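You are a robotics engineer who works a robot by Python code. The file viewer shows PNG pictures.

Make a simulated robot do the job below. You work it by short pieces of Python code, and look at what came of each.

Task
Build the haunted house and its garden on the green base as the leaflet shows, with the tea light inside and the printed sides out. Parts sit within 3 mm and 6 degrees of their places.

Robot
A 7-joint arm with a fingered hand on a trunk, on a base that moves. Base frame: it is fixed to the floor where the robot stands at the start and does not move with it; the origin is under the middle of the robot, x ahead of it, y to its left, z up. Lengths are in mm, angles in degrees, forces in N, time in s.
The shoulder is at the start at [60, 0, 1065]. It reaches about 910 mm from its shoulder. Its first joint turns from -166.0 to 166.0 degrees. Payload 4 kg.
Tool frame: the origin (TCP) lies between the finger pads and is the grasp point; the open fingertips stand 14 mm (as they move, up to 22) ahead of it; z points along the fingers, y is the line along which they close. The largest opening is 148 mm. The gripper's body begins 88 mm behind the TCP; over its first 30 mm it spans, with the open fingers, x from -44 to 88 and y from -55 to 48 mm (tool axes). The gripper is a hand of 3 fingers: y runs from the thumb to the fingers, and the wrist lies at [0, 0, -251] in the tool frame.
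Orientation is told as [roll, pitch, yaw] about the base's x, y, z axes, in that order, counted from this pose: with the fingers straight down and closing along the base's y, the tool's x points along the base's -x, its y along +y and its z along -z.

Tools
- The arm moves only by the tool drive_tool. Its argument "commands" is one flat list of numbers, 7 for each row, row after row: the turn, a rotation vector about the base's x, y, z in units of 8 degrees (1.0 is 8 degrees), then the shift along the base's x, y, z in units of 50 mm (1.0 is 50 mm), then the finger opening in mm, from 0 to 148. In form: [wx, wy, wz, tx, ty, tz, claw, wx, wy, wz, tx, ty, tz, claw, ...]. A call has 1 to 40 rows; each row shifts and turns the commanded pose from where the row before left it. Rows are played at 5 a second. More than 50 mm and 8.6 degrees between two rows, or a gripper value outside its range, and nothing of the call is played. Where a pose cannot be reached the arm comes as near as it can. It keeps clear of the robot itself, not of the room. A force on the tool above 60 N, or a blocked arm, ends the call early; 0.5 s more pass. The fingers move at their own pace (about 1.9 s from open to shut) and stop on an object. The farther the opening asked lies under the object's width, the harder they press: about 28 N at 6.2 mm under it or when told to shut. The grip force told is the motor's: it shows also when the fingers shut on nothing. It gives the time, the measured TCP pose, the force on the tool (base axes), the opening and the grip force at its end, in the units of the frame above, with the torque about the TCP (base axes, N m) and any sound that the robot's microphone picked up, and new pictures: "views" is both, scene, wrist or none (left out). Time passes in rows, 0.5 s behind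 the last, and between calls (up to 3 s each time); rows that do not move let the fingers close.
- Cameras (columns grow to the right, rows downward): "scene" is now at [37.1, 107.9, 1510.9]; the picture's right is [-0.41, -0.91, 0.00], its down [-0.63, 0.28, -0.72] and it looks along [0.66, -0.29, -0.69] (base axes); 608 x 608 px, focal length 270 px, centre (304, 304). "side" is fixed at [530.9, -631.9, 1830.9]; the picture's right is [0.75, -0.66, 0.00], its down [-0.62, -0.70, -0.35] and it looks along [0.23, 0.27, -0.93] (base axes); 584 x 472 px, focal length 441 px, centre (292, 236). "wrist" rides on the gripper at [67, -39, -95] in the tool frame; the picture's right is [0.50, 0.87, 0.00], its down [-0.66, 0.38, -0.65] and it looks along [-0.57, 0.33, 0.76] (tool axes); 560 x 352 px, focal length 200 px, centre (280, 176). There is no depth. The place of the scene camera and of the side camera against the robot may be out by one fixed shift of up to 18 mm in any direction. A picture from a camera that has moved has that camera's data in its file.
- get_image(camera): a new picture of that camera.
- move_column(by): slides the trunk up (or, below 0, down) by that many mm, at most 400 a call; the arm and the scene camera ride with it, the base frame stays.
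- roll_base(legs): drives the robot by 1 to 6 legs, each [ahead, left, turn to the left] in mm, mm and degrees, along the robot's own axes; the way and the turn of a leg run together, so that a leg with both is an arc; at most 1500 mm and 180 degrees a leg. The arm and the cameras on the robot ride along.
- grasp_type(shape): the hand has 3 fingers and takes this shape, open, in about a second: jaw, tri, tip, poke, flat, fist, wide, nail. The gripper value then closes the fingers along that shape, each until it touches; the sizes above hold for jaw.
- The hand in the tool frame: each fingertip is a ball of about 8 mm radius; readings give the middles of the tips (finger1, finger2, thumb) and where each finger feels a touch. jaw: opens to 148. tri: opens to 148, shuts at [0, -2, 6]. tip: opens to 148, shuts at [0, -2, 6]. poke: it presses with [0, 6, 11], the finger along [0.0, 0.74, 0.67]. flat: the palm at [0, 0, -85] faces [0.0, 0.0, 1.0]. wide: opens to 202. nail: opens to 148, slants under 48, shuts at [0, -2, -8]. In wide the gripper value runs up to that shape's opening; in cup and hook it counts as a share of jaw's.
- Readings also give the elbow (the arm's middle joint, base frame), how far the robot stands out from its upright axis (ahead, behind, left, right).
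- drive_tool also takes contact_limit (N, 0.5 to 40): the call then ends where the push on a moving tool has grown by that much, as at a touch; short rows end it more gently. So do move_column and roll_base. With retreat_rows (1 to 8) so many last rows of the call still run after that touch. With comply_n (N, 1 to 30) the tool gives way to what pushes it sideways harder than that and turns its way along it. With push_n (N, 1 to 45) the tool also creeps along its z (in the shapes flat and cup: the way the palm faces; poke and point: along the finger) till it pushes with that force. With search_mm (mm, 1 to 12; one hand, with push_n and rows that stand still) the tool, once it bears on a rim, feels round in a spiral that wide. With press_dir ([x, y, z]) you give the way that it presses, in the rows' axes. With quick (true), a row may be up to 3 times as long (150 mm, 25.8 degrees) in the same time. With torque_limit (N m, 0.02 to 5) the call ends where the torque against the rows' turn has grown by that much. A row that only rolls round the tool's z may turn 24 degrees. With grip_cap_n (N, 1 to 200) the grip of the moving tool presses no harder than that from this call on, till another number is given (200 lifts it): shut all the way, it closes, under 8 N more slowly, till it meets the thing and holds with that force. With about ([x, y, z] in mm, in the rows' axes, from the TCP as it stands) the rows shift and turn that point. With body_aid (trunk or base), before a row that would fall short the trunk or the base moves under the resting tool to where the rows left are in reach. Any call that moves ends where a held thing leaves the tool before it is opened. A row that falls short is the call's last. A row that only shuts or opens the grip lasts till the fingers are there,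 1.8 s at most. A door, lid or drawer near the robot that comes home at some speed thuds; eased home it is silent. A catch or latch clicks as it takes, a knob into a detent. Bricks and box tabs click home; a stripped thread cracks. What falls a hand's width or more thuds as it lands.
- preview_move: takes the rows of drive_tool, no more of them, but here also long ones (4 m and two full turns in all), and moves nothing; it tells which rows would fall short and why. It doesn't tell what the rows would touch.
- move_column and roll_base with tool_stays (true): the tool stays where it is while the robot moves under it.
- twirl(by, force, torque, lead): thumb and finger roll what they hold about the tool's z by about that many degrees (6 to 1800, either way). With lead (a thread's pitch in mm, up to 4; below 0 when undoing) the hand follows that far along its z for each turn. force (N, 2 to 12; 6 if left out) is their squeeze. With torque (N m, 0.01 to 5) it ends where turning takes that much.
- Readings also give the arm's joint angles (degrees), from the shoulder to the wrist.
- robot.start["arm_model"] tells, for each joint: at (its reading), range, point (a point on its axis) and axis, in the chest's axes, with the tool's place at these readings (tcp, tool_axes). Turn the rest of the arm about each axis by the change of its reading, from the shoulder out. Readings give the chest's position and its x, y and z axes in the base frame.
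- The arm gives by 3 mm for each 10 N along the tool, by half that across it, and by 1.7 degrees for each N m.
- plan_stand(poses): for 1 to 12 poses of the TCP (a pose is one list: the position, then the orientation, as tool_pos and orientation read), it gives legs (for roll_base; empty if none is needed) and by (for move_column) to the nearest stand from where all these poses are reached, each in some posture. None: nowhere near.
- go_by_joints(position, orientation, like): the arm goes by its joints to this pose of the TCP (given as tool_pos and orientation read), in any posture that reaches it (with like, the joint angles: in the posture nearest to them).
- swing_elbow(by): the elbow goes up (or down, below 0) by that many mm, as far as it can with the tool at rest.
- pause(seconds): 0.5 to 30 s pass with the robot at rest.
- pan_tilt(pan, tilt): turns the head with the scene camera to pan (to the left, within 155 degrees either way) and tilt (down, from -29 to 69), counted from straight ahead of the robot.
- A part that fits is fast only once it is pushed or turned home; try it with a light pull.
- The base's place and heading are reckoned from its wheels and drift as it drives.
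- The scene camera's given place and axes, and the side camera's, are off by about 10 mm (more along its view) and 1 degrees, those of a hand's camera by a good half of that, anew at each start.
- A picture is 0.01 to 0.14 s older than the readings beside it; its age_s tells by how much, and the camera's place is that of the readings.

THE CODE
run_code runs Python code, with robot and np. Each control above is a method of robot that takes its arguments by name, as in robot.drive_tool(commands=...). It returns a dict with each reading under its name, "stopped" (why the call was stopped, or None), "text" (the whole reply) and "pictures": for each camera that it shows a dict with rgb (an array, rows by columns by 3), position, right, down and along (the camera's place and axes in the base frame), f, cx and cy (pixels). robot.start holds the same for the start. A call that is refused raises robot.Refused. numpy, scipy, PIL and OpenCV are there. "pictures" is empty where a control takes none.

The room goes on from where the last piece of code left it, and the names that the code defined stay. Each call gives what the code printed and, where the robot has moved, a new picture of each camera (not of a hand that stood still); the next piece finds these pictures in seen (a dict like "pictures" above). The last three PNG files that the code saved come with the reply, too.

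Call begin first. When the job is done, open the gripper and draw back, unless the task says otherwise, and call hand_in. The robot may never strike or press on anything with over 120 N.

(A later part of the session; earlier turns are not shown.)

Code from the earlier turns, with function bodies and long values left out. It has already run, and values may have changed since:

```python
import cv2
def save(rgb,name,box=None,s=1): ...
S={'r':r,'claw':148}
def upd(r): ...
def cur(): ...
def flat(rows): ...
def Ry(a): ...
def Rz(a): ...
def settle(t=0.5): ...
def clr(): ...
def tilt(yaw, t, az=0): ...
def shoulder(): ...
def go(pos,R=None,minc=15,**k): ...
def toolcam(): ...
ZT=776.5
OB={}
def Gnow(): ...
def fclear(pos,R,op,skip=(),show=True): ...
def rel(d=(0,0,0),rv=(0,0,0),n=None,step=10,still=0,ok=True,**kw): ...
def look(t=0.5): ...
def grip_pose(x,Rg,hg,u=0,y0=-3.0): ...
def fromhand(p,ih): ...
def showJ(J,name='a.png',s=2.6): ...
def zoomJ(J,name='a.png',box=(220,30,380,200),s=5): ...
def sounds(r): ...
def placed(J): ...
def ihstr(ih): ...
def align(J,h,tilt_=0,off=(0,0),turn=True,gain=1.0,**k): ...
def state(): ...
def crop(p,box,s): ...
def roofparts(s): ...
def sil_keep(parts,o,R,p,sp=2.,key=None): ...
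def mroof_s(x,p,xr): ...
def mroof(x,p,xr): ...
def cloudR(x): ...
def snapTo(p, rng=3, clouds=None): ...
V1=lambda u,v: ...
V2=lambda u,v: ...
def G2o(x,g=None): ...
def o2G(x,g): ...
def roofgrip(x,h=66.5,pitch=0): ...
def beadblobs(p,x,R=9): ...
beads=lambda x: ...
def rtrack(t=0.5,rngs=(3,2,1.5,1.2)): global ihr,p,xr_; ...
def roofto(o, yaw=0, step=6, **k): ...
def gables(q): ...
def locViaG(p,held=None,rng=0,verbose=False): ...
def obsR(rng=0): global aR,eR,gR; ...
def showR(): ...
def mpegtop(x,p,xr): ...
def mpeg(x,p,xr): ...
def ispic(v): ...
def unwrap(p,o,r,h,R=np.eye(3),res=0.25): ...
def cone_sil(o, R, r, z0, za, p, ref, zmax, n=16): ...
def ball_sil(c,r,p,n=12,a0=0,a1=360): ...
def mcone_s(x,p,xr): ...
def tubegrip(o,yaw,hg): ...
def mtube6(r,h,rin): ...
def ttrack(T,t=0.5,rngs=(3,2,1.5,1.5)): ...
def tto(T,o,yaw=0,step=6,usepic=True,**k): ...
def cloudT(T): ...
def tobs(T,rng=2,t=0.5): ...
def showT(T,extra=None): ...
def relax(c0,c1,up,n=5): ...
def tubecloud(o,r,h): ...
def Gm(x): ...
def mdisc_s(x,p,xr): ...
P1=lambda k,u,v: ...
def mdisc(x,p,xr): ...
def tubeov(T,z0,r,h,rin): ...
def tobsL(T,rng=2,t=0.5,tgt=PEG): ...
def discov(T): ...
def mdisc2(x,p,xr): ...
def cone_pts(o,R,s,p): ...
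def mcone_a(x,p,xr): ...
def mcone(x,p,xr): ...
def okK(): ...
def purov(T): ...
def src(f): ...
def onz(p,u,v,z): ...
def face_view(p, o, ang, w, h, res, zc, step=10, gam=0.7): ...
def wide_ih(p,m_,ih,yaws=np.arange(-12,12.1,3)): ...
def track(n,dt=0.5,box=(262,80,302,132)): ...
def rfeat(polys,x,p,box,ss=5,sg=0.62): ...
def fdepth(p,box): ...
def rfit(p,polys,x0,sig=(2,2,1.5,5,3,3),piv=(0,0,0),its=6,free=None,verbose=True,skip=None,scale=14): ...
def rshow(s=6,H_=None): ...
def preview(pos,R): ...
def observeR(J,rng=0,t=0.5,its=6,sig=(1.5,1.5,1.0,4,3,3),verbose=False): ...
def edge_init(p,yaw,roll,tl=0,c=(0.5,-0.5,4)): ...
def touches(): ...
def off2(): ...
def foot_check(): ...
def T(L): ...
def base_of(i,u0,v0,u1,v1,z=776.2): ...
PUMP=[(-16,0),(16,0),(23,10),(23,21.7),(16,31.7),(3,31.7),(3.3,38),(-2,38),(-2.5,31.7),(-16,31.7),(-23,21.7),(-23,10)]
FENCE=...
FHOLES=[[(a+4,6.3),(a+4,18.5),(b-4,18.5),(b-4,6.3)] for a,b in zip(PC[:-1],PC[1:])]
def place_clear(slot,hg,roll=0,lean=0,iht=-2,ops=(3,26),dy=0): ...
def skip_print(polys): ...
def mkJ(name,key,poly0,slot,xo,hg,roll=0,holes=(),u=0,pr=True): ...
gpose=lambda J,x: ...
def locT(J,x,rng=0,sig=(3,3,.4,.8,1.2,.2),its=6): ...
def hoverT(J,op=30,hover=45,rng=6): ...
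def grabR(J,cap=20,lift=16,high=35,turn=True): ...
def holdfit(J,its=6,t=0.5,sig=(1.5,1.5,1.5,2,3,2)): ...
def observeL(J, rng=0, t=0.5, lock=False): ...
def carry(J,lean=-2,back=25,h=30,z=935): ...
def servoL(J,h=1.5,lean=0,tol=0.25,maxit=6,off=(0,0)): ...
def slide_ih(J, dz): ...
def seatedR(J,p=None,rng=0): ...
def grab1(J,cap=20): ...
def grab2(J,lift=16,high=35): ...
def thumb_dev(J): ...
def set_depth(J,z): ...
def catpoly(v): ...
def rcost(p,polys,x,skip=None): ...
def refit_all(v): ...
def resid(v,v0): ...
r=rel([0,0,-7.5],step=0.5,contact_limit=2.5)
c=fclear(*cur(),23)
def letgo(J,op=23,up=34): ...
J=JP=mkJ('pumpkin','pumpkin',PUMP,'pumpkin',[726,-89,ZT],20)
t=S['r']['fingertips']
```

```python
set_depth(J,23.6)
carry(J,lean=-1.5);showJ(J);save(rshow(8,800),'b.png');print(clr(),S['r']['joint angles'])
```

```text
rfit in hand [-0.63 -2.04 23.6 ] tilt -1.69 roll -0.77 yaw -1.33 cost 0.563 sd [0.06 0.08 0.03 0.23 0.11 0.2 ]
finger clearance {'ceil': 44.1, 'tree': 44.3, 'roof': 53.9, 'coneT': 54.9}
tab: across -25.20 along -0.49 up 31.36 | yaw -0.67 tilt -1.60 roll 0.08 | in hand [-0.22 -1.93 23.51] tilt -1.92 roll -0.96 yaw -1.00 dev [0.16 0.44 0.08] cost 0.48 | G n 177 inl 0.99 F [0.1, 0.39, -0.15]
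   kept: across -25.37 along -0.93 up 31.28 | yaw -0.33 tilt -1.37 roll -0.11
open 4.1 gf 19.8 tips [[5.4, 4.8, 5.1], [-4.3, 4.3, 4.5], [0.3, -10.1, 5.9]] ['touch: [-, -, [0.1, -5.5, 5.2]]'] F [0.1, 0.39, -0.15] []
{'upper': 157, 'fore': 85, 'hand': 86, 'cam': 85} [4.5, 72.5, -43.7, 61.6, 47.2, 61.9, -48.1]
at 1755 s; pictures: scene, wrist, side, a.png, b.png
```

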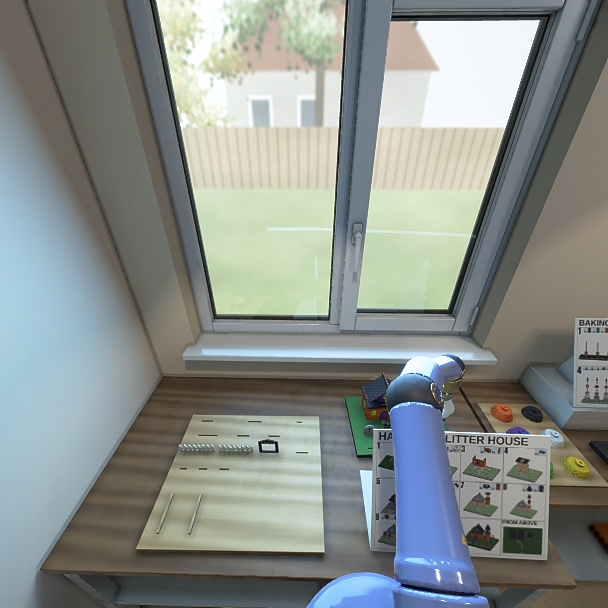

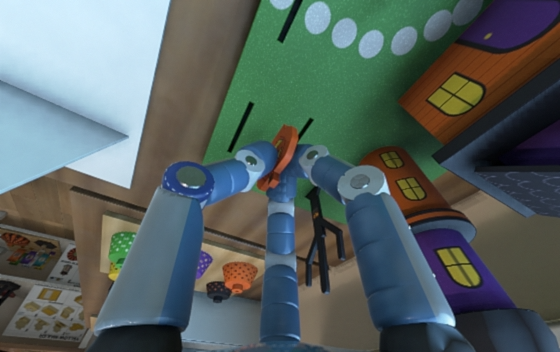

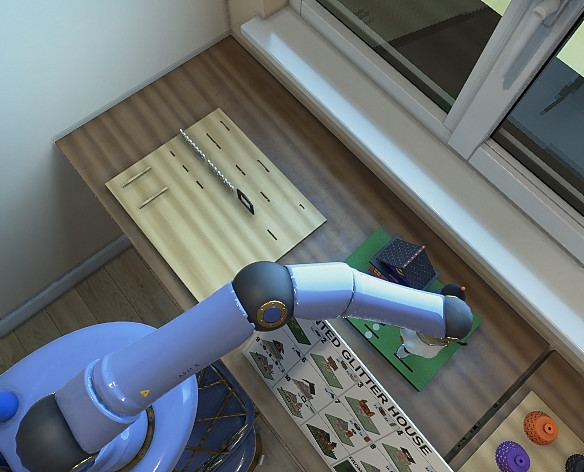

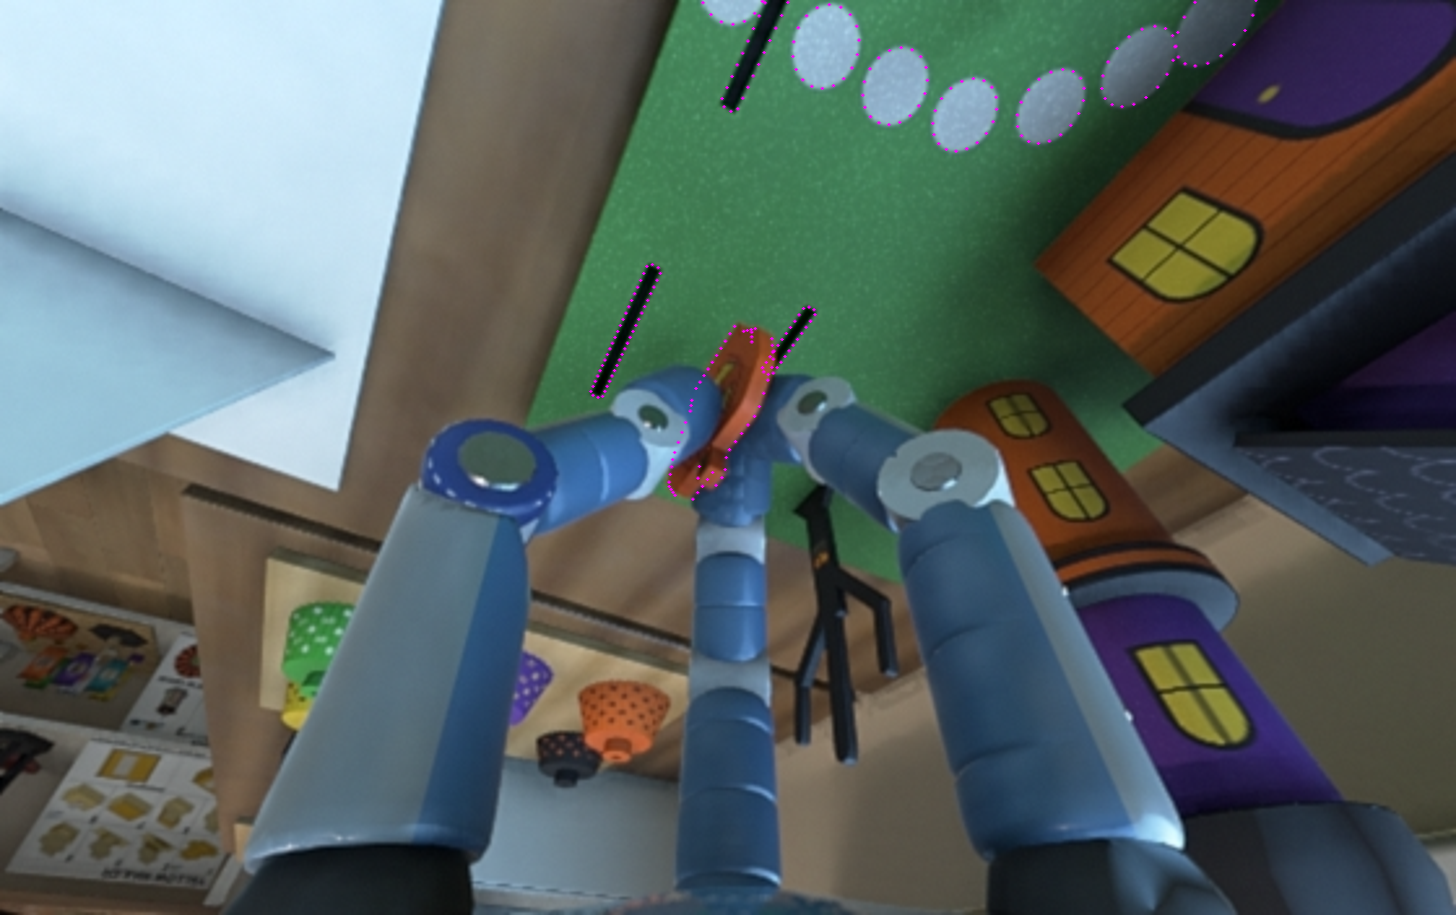

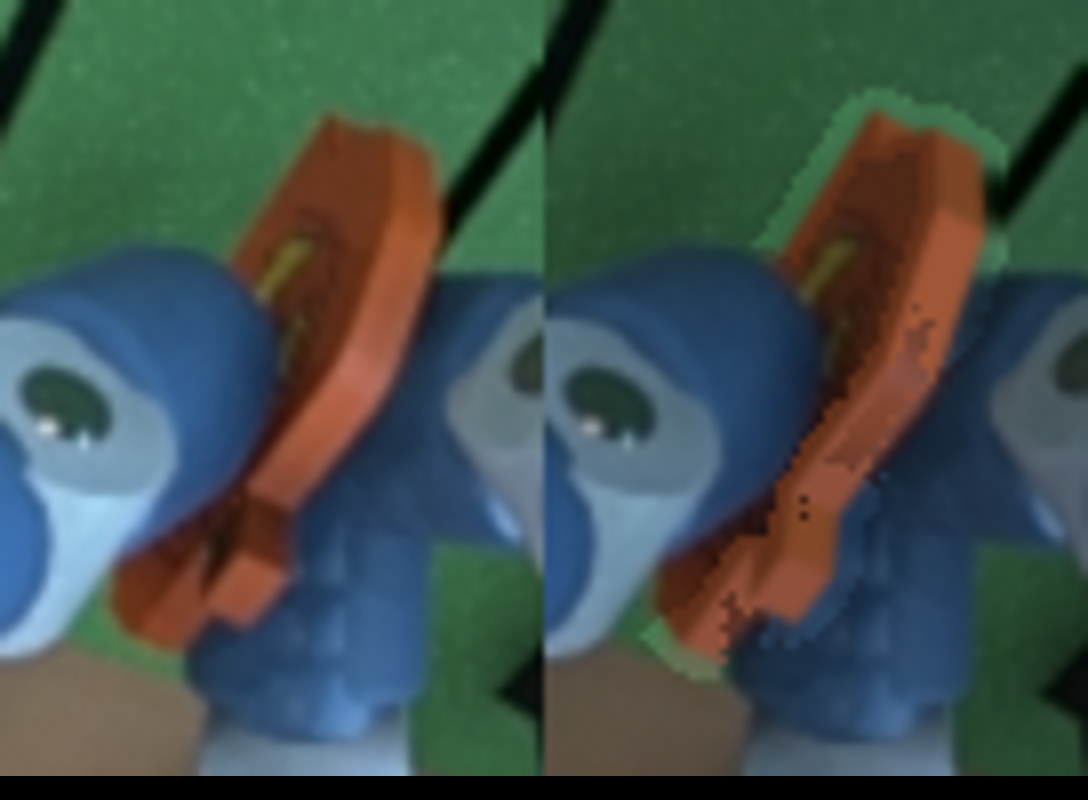

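```python
align(J,12,tilt_=-1.5,off=(-2,0),contact_limit=2,ok=False);observeL(J);fclear(*cur(),4)
print(servoL(J,2.0,-1.2,tol=0.3,maxit=4,off=(0,-0.2)));fclear(*cur(),4)
r=rel([0,0,-7],step=0.5,contact_limit=1.5);print(sounds(r));observeL(J)
zoomJ(J,'a.png',box=(245,105,325,200),s=8)
```

```text
tab: across -2.22 along -1.14 up 11.76 | yaw -0.82 tilt -1.15 roll 0.34 | in hand [-0.   -2.33 23.55] tilt -1.41 roll -1.26 yaw -0.88 dev [-0.32  0.72  0.05] cost 0.55 | G n 122 inl 1.00 F [-0.44, -0.04, -0.16]
   kept: across -1.90 along -1.86 up 11.71 | yaw -0.35 tilt -1.42 roll -0.17
finger clearance {'ceil': 17.8, 'tree': 17.9, 'coneT': 24.9, 'front': 29.5}
tab: across -0.95 along 1.60 up 2.02 | yaw -0.54 tilt -1.43 roll 0.85 | in hand [ 0.4  -2.29 23.39] tilt -1.66 roll -1.69 yaw -1.18 dev [-0.22  1.2   0.2 ] cost 0.40 | G n 122 inl 1.00 F [-0.21, -0.49, -0.36]
   kept: across -0.73 along 0.40 up 1.82 | yaw -0.36 tilt -1.45 roll -0.08
tab: across -0.74 along 1.40 up 2.22 | yaw -0.44 tilt -1.62 roll 0.37 | in hand [ 0.27 -2.18 23.33] tilt -1.84 roll -1.22 yaw -1.25 dev [-0.08  0.98  0.26] cost 0.42 | G n 123 inl 1.00 F [-0.04, -0.12, -0.1]
   kept: across -0.66 along 0.42 up 1.96 | yaw -0.35 tilt -1.46 roll -0.08
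tab: across 0.21 along 0.48 up 2.38 | yaw -0.55 tilt -1.59 roll 0.09 | in hand [-0.02 -2.11 23.44] tilt -1.89 roll -1.01 yaw -1.15 dev [-0.01  0.65  0.15] cost 0.43 | G n 118 inl 1.00 F [-0.24, 0.12, 0.05]
   kept: across 0.22 along -0.18 up 2.24 | yaw -0.36 tilt -1.39 roll -0.15
True
finger clearance {'ceil': 14.2, 'tree': 16.1, 'coneT': 19.8, 'front': 24.2}
STOP stopped in row 9: the force on the tool changed by as much as was asked; the commanded pose now lies on the row's line, as far along as the tool got
[]
tab: across 0.29 along 0.20 up -1.32 | yaw -0.06 tilt -2.22 roll 0.35 | in hand [ 0.19 -1.79 23.48] tilt -2.45 roll -1.28 yaw -1.64 dev [0.41 0.89 0.1 ] cost 0.38 | G n 115 inl 1.00 F [0.53, 0.27, 0.23]
   kept: across -0.12 along -0.69 up -1.43 | yaw -0.35 tilt -1.44 roll -0.12
at 1763 s; pictures: scene, wrist, side, a.png
```

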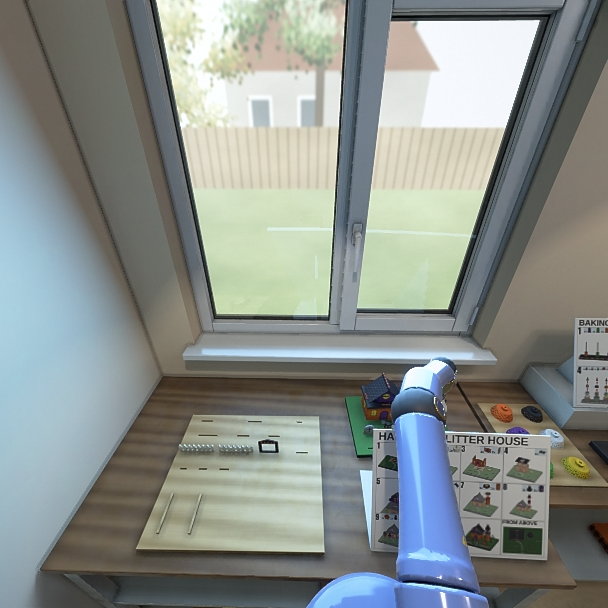

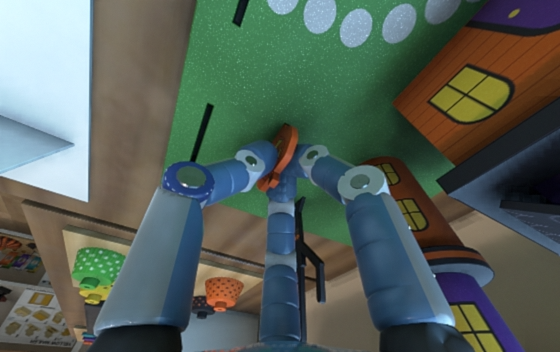

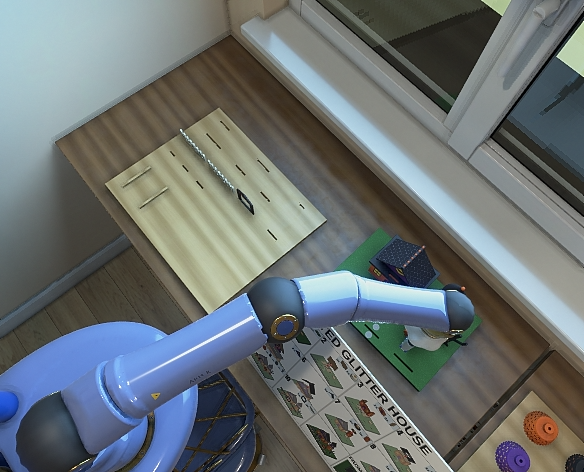

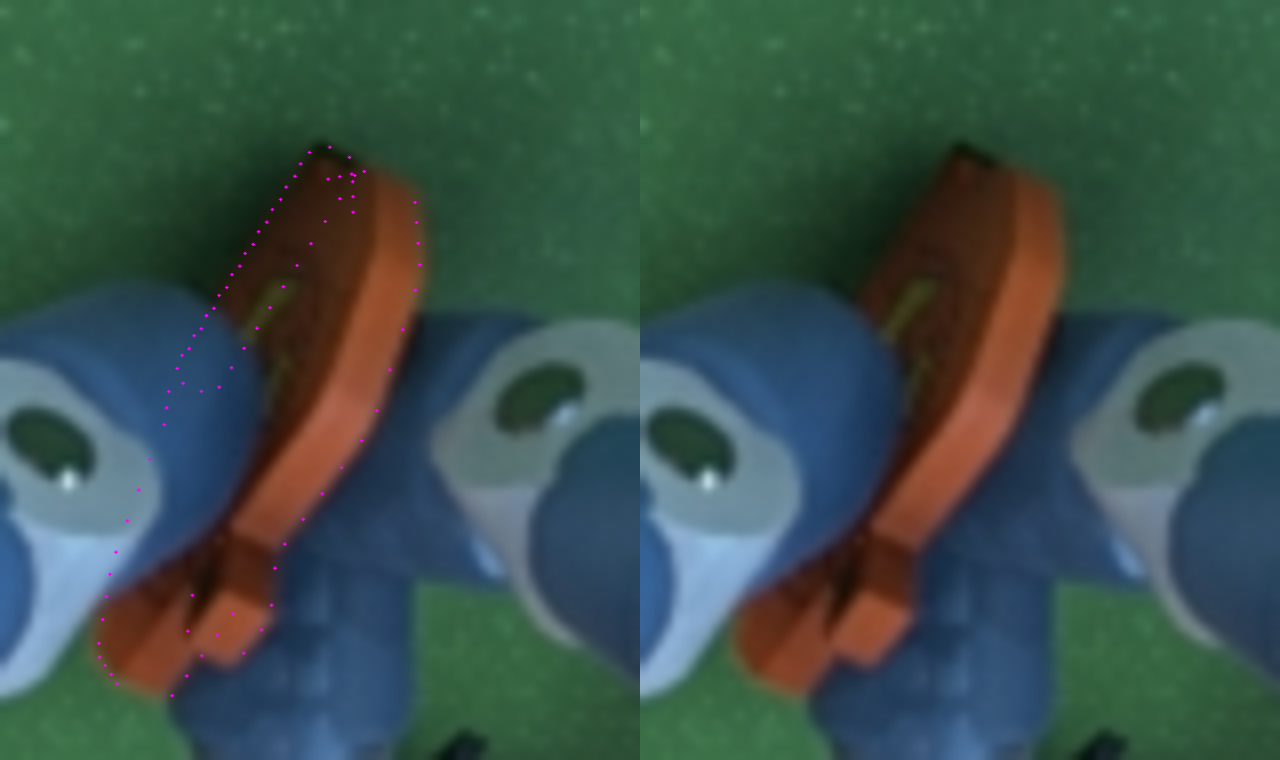

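```python
rel([0.55,0,0.6],step=0.4);settle(0.5)
r=rel([0,0,-5.5],step=0.5,contact_limit=2.0);print(sounds(r));observeL(J)
if J['e'][2]<-4:
    r=rel([0,0,-8.5],step=0.5,contact_limit=2.5);print(sounds(r));observeL(J);state();c=fclear(*cur(),23)
zoomJ(J,'a.png',box=(245,105,325,200),s=8)
```

```text
[]
tab: across 1.71 along -0.36 up -6.21 | yaw 0.68 tilt -2.91 roll -0.39 | in hand [-0.34 -1.04 23.65] tilt -3.22 roll -0.59 yaw -2.33 dev [ 1.27  0.23 -0.08] cost 0.38 | G n 111 inl 0.99 F [-0.37, -0.08, -0.15]
   kept: across 0.43 along -0.58 up -6.16 | yaw -0.33 tilt -1.39 roll -0.13
STOP stopped in row 10: the force on the tool changed by as much as was asked; the commanded pose now lies on the row's line, as far along as the tool got
[]
tab: across 1.34 along -0.13 up -9.43 | yaw 0.44 tilt -2.48 roll -0.75 | in hand [-0.24 -1.41 23.33] tilt -2.81 roll -0.25 yaw -2.09 dev [0.85 0.28 0.25] cost 0.37 | G n 110 inl 0.99 F [-0.37, 0.13, 1.19]
   kept: across 0.50 along -0.41 up -9.69 | yaw -0.35 tilt -1.38 roll -0.17
open 4.1 gf 19.7 tips [[5.4, 4.8, 5.1], [-4.3, 4.3, 4.5], [0.3, -10.1, 5.9]] ['touch: [-, -, [0.1, -5.3, 5.5]]'] F [-0.37, 0.13, 1.19] []
finger clearance {'ceil': 9.2, 'tree': 13.5, 'coneT': 18.3, 'front': 18.4}
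at 1770 s; pictures: scene, wrist, side, a.png
```

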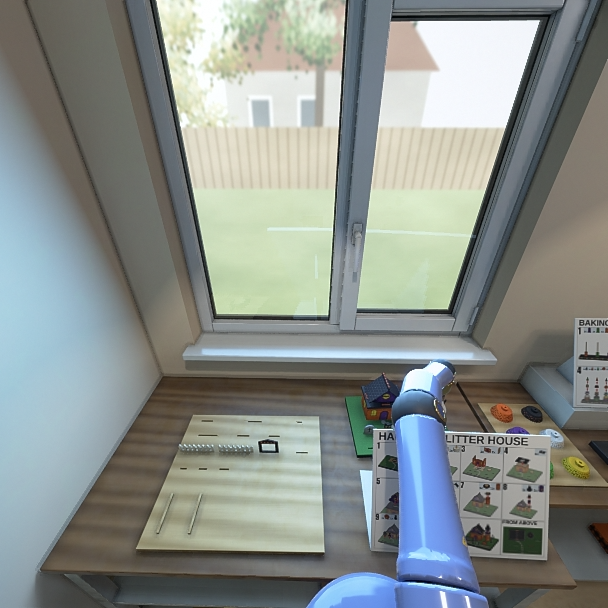

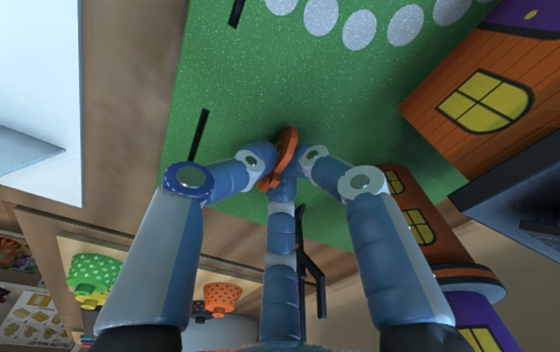

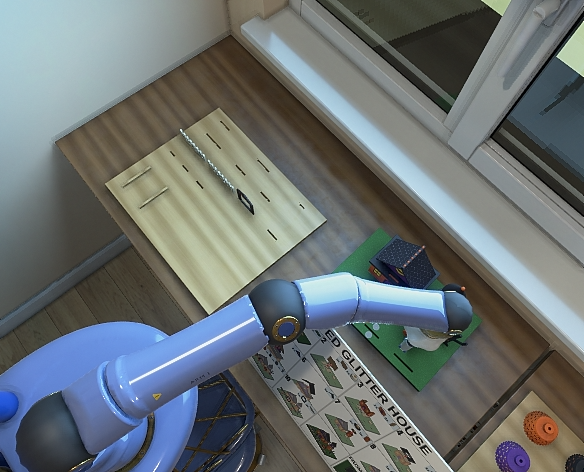

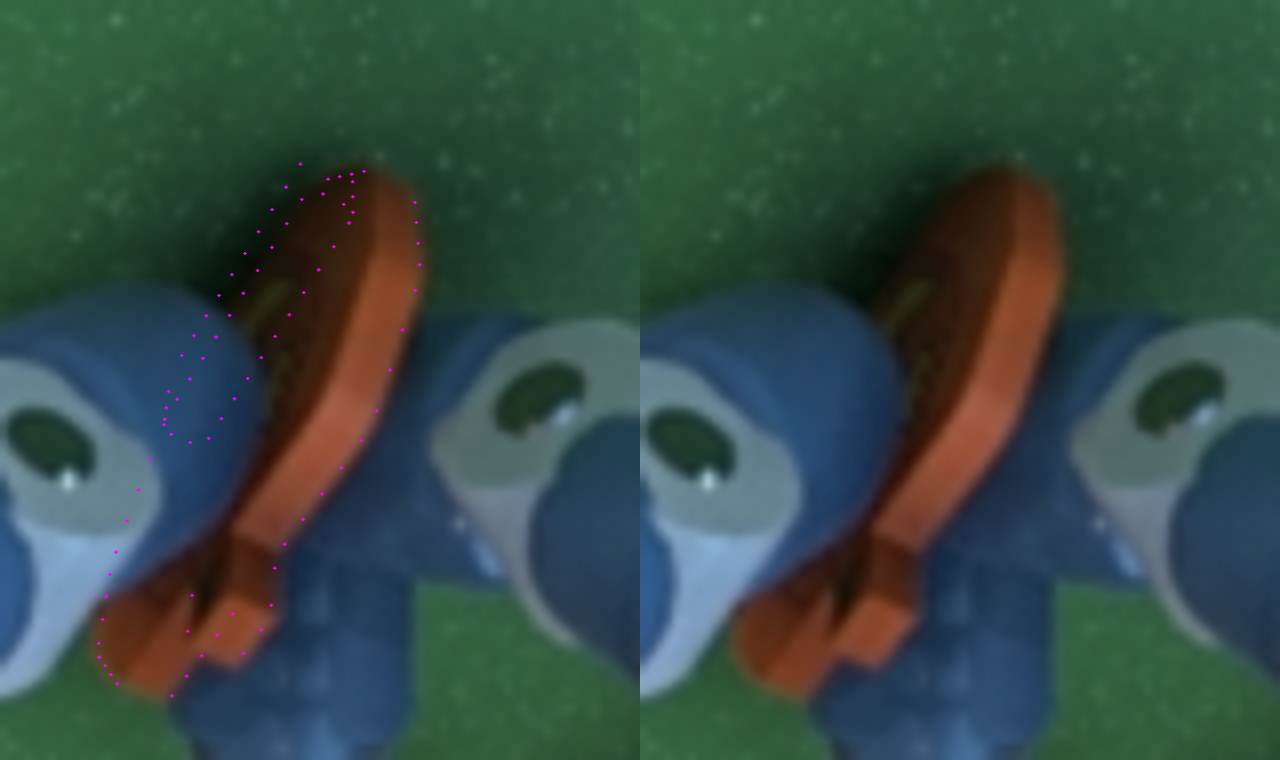

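```python
if letgo(J,up=34): seatedR(J);placed(J);save(rshow(8),'a.png')
```

```text
open 23.6 gf 0.1 tips [[16.5, 9.6, 5.8], [-17.2, 8.9, 4.8], [-0.3, -19.0, 5.9]] [] F [0.18, 0.22, 0.04] []
8.5
pumpkin offset [-0.14 -0.09 -0.02] angles [0.   0.2  0.64] cost 0.26 G n 114
at 1777 s; pictures: scene, wrist, side, a.png
```

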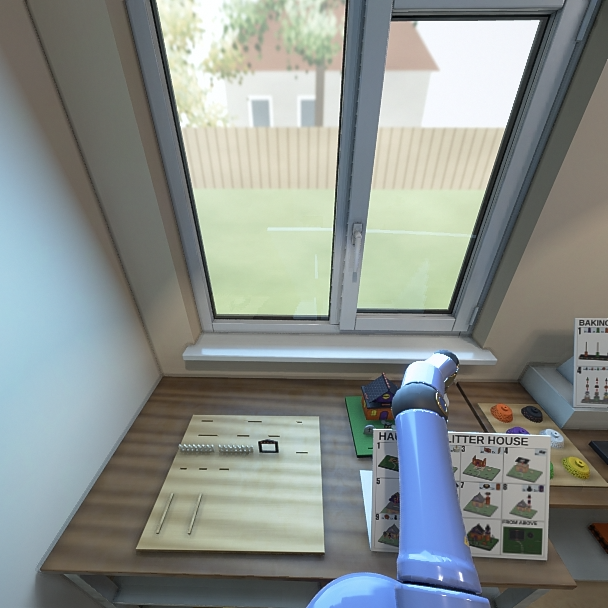

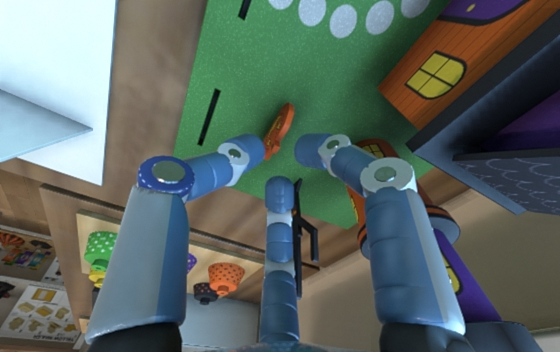

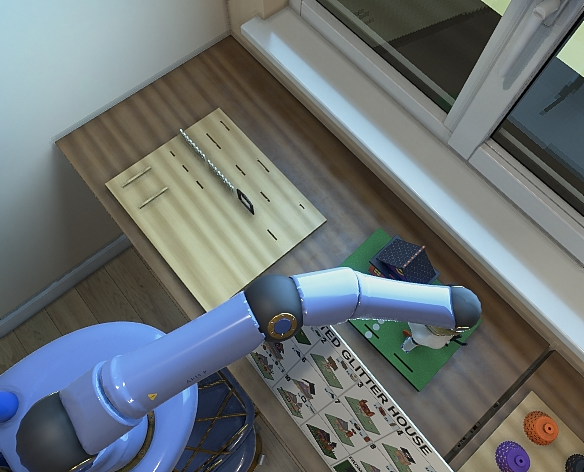

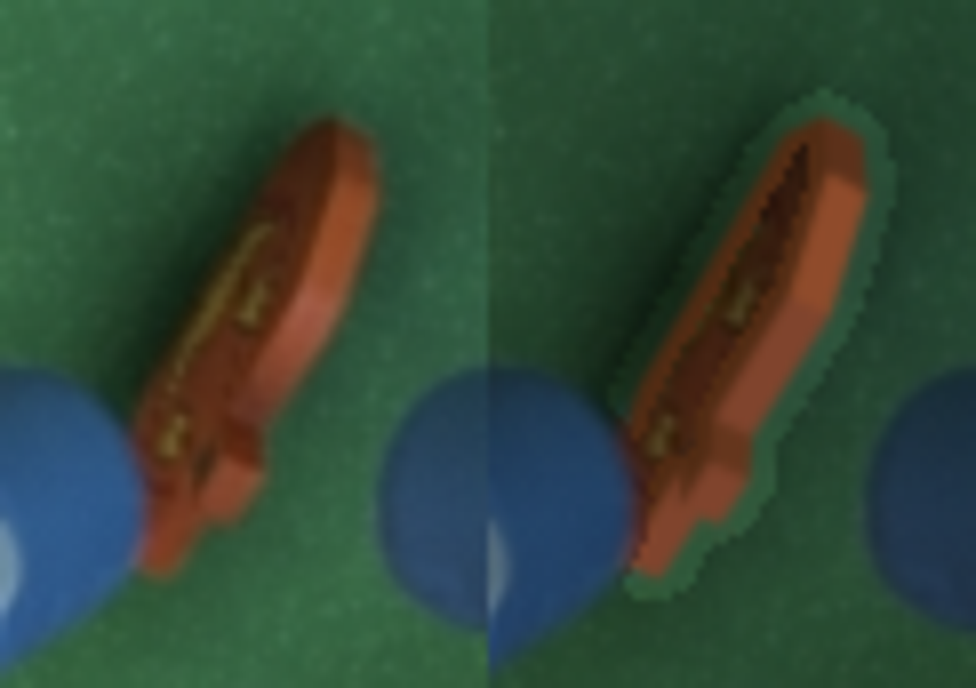

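```python
pP=look()
rel([-3,0,8],step=4,contact_limit=3,ok=False);go(cur()[0]+[-28,0,12],step=10);go(cur()[0]+[0,0,75],step=15);pQ=look();go([785,-300,945],tilt(-90,0),claw=30)
J=JB=mkJ('fenceR','fenceB',FENCE,'fenceR',[779,-117,ZT],19.5,holes=FHOLES,pr=False)
g=Gnow();place_clear('fenceR',19.5,0,0,ops=(3,23))
go([775,-170,935],tilt(-90,0))
hoverT(J,rng=8);save(rshow(6),'a.png');print(S['r']['joint angles'],S['r']['elbow'],shoulder())
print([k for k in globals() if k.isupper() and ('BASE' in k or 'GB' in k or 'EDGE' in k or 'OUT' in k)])
```

```text
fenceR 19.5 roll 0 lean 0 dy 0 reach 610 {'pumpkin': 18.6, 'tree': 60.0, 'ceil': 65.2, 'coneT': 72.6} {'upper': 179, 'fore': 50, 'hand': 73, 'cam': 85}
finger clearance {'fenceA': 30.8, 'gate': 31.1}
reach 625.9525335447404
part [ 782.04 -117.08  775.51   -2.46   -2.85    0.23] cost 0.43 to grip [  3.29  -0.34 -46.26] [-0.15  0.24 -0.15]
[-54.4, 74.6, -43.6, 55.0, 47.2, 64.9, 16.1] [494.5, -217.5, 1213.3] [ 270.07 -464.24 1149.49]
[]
at 1788 s; pictures: scene, wrist, side, a.png
```

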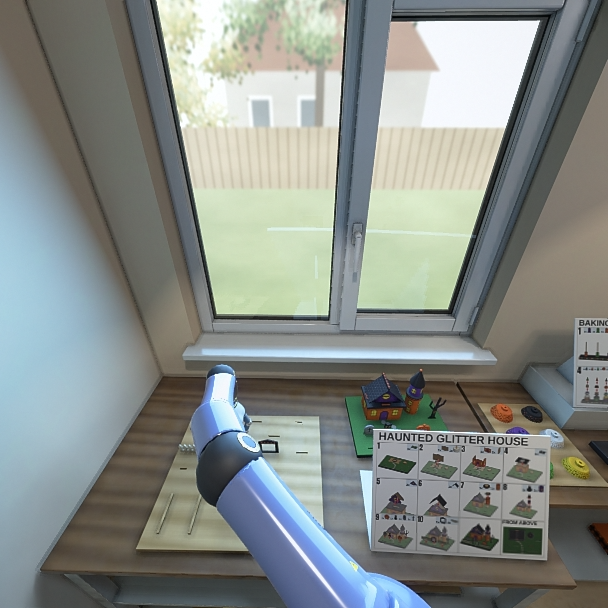

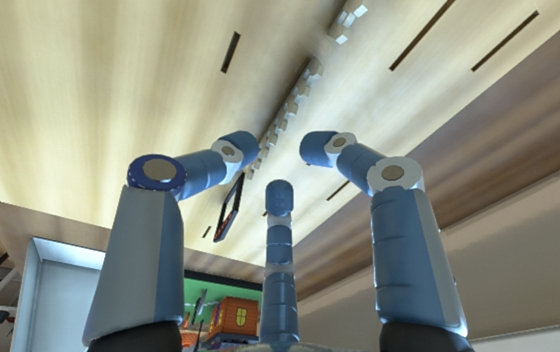

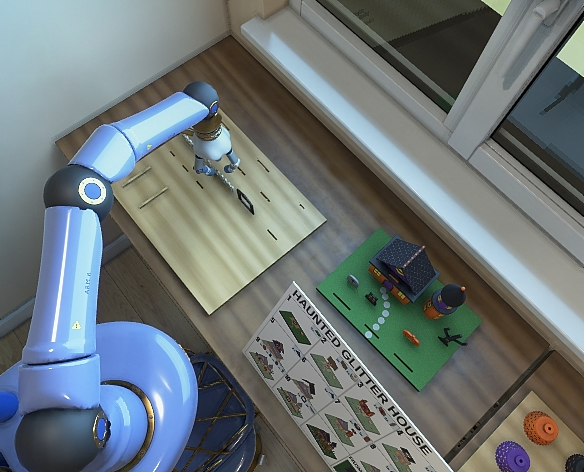

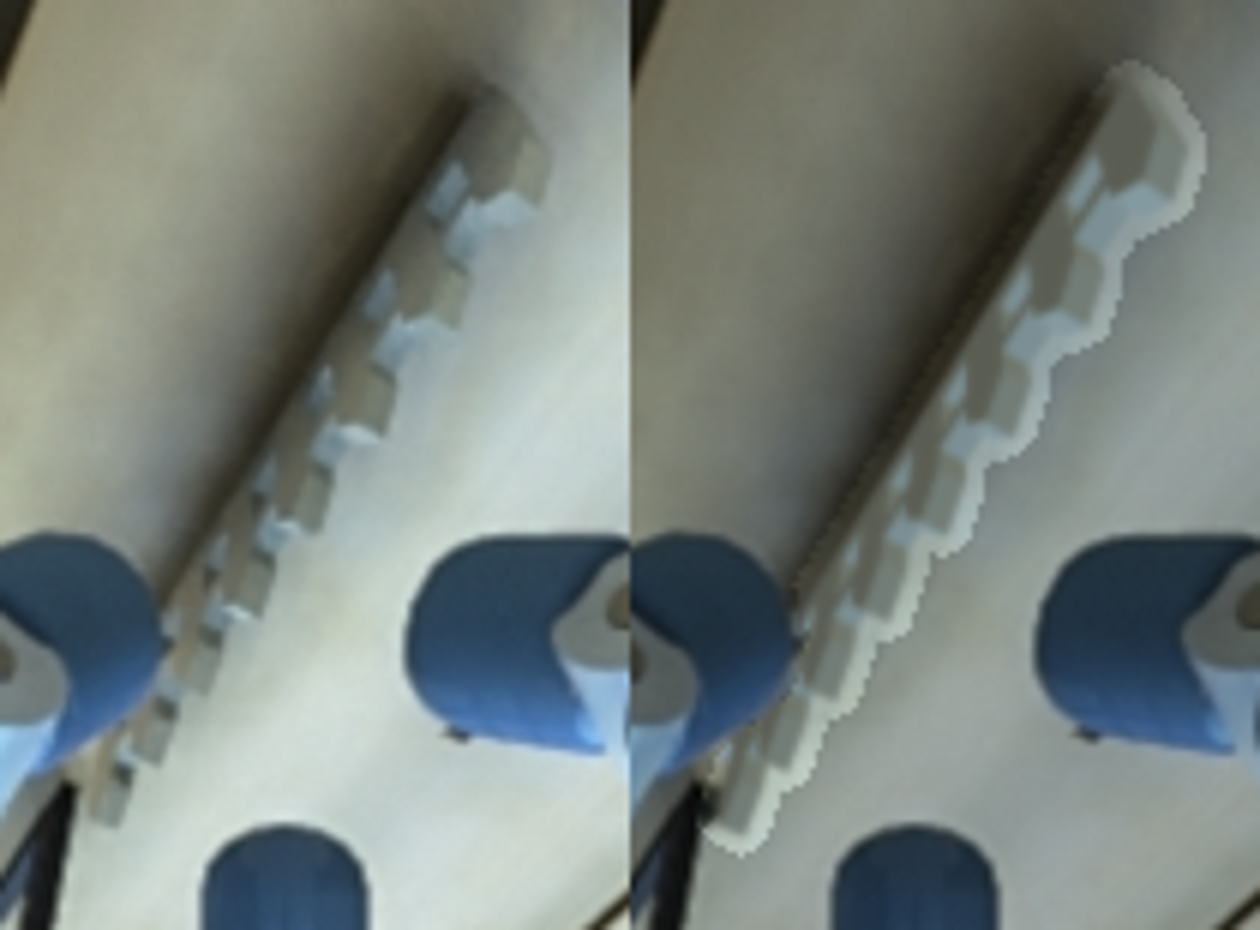

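```python
def gpose(J,x):
    x=np.array(x,float);x[:3]+=Rz(x[3])@[np.sin(np.radians(x[4]))*J['hg'],0,0];return grip_pose(x,J['RG'],J['hg'],J['u'],J['y0'])
x=J['x0'].copy();x[0]-=1.4;x[4]=0;x[2]=ZT;J['x0']=rfit(J['p0'],J['polys0'],x,sig=(2,2,.2,.8,.1,.1),verbose=False);print(J['x0'],rfit.info['cost'])
J['hg']=20
grab1(J);p=look();save(np.hstack([J['im'],cv2.resize(crop(p,(220,60,350,233),6),(600,800))]),'a.png')
```

```text
[ 781.04 -116.85  775.86   -2.73   -0.38    0.24] 0.5346623806016704
part [ 782.92 -118.22  775.92   -2.36   -2.87    0.12] cost 0.67 to grip [  0.73  -0.83 -19.85] [-0.15  0.25  0.27]
part [ 784.82 -118.38  775.36   -2.97   -8.5     0.32] cost 0.63 to grip [ 2.16 -1.18 -0.84] [-0.12  0.23 -0.22]
part [ 786.44 -117.14  776.3    -1.8   -11.2     0.23] cost 0.69 to grip [-0.62  0.6   1.45] [-0.14  0.33  0.87]
in hand [ 0.52  0.29 24.55] tilt -10.87 roll -0.25 yaw -0.91
drift [  8.99 -22.65  -1.25]
open 2.9 gf 19.8 tips [[4.4, 4.3, 5.6], [-4.9, 4.1, 5.7], [0.4, -10.1, 6.2]] F [-0.83, 0.12, -0.2] ['touch: [-, -, [-0.4, -5.6, 6.1]]']
open 2.9 gf 20.1 tips [[4.4, 4.3, 5.6], [-4.9, 4.1, 5.7], [0.4, -10.1, 6.2]] ['touch: [-, -, [0.1, -6.0, 5.7]]'] F [-1.47, 0.33, -0.09] []
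at 1798 s; pictures: scene, wrist, side
```

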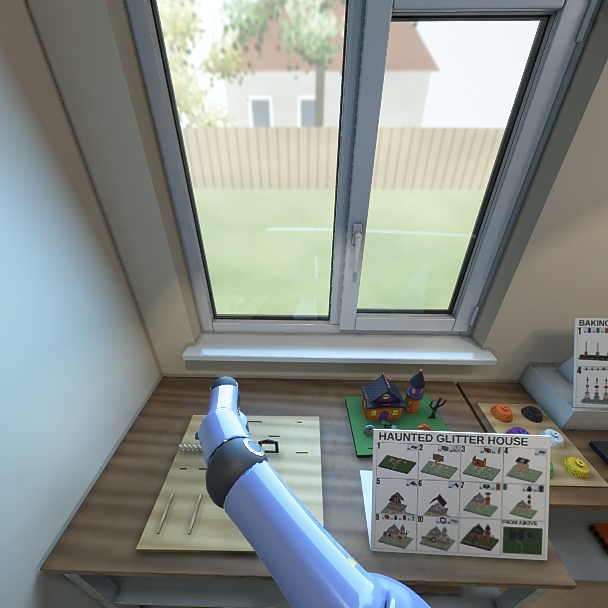

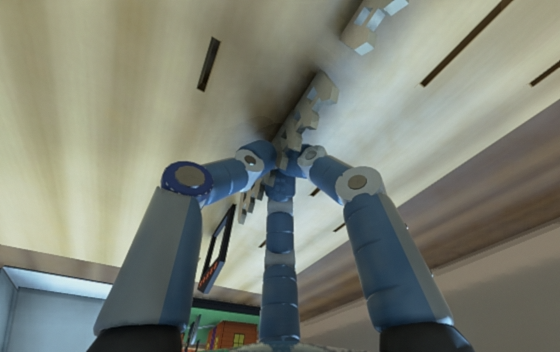

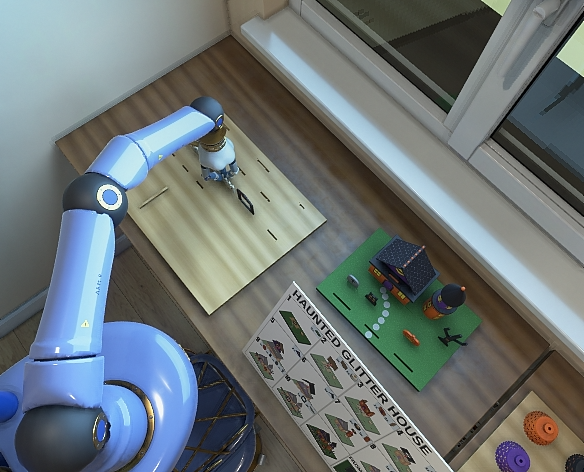

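```python
S['D'][:2]=[3.2,-23.0];S['D'][2]=-1.25
rel([-0.9,0,0]);settle(0.8);state()
J['ih']=(np.array([0.3,-2.1,23.0]),tilt(-90,0).T@Ry(-1.8)@Rz(0));print(ihstr(J['ih']))
if np.degrees(np.arcsin(J['ih'][1][1,2]))>0: J['ih']=(J['ih'][0],tilt(-90,0).T@Ry(1.8));print(ihstr(J['ih']))
r=rel([0,0,16],step=1.5,contact_limit=6,ok=False);J['p2']=look();state()
rel([0,0,45],step=6);del OB[J['key']]
holdfit(J,8,sig=(1.5,1.0,1.0,1.5,1.5,1.5));holdfit(J,t=1.5);state();save(rshow(6),'a.png');thumb_dev(J)
```

```text
open 2.9 gf 19.8 tips [[4.4, 4.3, 5.6], [-4.9, 4.1, 5.7], [0.4, -10.1, 6.2]] ['touch: [-, -, [-0.4, -5.7, 6.1]]'] F [-1.59, 0.39, -0.05] []
in hand [ 0.3 -2.1 23. ] tilt -1.80 roll 0.00 yaw 0.00
open 3.2 gf 19.7 tips [[4.4, 4.3, 5.6], [-4.9, 4.1, 5.7], [0.4, -10.1, 6.2]] ['touch: [-, -, [-0.7, -4.7, 6.1]]'] F [0.53, -0.3, 0.15] []
rfit in hand [-1.66 -2.17 26.22] tilt -0.63 roll 1.43 yaw -0.01 cost 0.675 sd [0.04 0.05 0.11 0.06 0.09 0.1 ]
rfit in hand [-1.71 -2.17 26.28] tilt -0.58 roll 1.46 yaw 0.02 cost 0.668 sd [0.04 0.05 0.1  0.05 0.08 0.09]
open 3.2 gf 19.7 tips [[4.4, 4.3, 5.6], [-4.9, 4.1, 5.7], [0.4, -10.1, 6.2]] ['touch: [-, -, [0.4, -5.7, 5.4]]'] F [0.26, -0.23, -0.21] []
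thumb touch in the part frame [-2.85  0.95 20.14] (face at -2)
at 1809 s; pictures: scene, wrist, side, a.png
```

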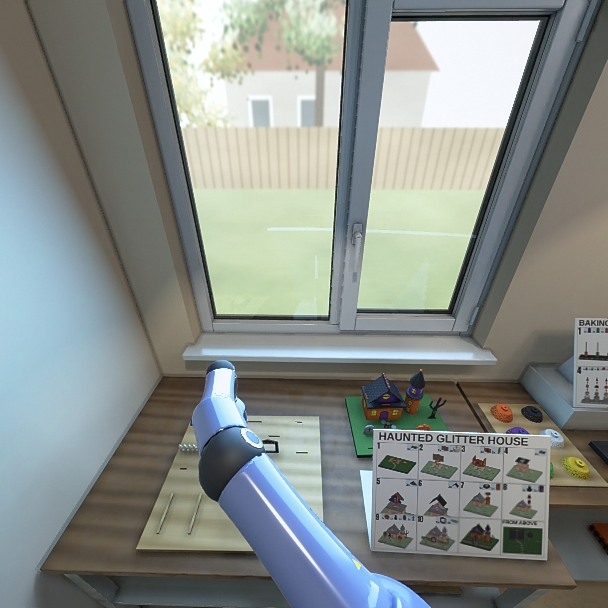

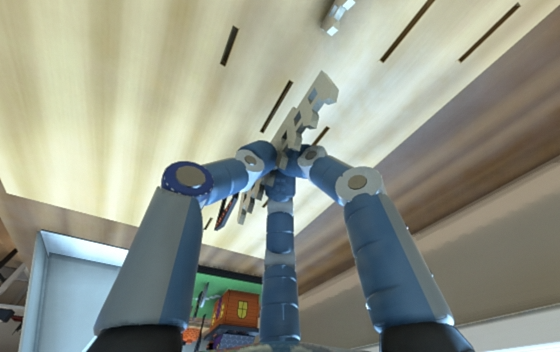

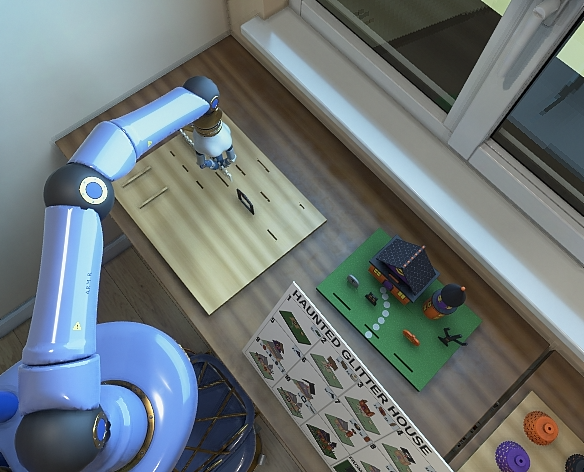

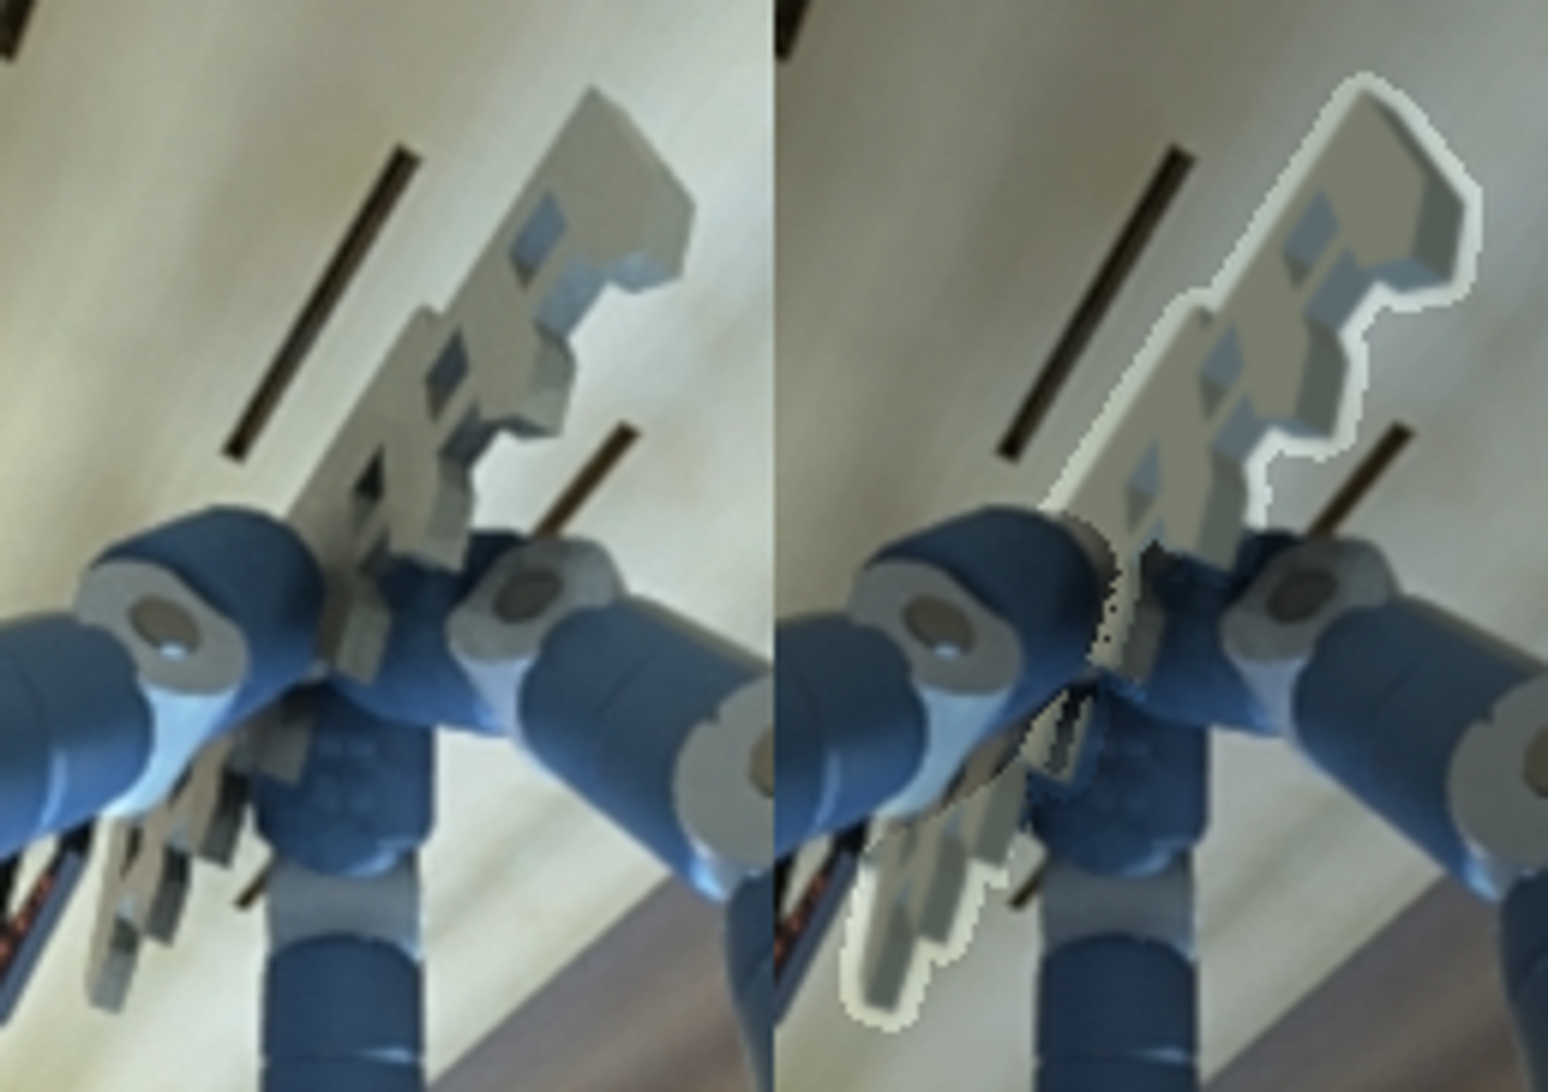

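```python
def scaled(P,k): return [(u*k,w*k) for u,w in P]
for k in(1.0,0.99,0.98,0.97):
    Jt=mkJ('fenceR','fenceB',scaled(FENCE,k),'fenceR',[779,-117,ZT],20,holes=[scaled(h,k) for h in FHOLES],pr=False);c=toolcam()['position'];ih=(c+(J['ih'][0]-c)*k,J['ih'][1])
    x=rfit(J['p'],Jt['polys'],fromhand(J['p'],ih),piv=(0,0,20),its=5)
k=0.982;FENCE2=scaled(FENCE,k);FH2=[scaled(h,k) for h in FHOLES];Jt=mkJ('fenceR','fenceB',FENCE2,'fenceR',[779,-117,ZT],20,holes=FH2,pr=False)
for key in('poly0','poly','polys','polys0','m','m0','holes'): J[key]=Jt[key]
J['ih']=(c+(J['ih'][0]-c)*k,J['ih'][1]);holdfit(J);thumb_dev(J)
carry(J,lean=0,back=0,h=35);showJ(J);save(rshow(6),'b.png');print(clr(),S['r']['joint angles'])
```

```text
rfit in hand [-1.74 -2.18 26.31] tilt -0.53 roll 1.51 yaw 0.04 cost 0.673 sd [0.04 0.05 0.1  0.05 0.08 0.1 ]
rfit in hand [-1.03 -2.47 25.  ] tilt -0.81 roll 1.58 yaw 0.02 cost 0.679 sd [0.04 0.05 0.11 0.05 0.08 0.09]
rfit in hand [-0.31 -2.89 23.78] tilt -0.75 roll 1.50 yaw 0.01 cost 0.684 sd [0.04 0.04 0.1  0.05 0.09 0.1 ]
rfit in hand [ 0.33 -3.17 22.63] tilt -0.92 roll 1.55 yaw 0.04 cost 0.697 sd [0.04 0.05 0.1  0.05 0.09 0.1 ]
rfit in hand [-0.42 -2.8  23.98] tilt -0.82 roll 1.49 yaw -0.01 cost 0.672 sd [0.04 0.05 0.1  0.05 0.09 0.09]
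thumb touch in the part frame [-1.76  0.28 18.17] (face at -2)
finger clearance {'pumpkin': 40.7, 'tree': 65.8, 'ceil': 78.7, 'coneT': 82.5}
tab: across 2.02 along 0.79 up 36.10 | yaw 0.12 tilt -0.41 roll 0.70 | in hand [ 0.18 -2.79 23.51] tilt -1.25 roll 0.82 yaw 0.39 dev [0.09 0.71 0.48] cost 1.00 | G n 143 inl 0.99 F [-0.12, -0.02, 0.04]
   kept: across 1.93 along 0.08 up 35.62 | yaw 0.53 tilt 0.01 roll 0.03
open 3.2 gf 19.8 tips [[4.4, 4.3, 5.6], [-4.9, 4.1, 5.7], [0.4, -10.1, 6.2]] ['touch: [-, -, [-0.6, -5.6, 5.4]]'] F [-0.12, -0.02, 0.04] []
{'upper': 165, 'fore': 83, 'hand': 68, 'cam': 62} [9.8, 70.8, -40.4, 61.5, 44.3, 63.4, -53.1]
at 1823 s; pictures: scene, wrist, side, a.png, b.png
```

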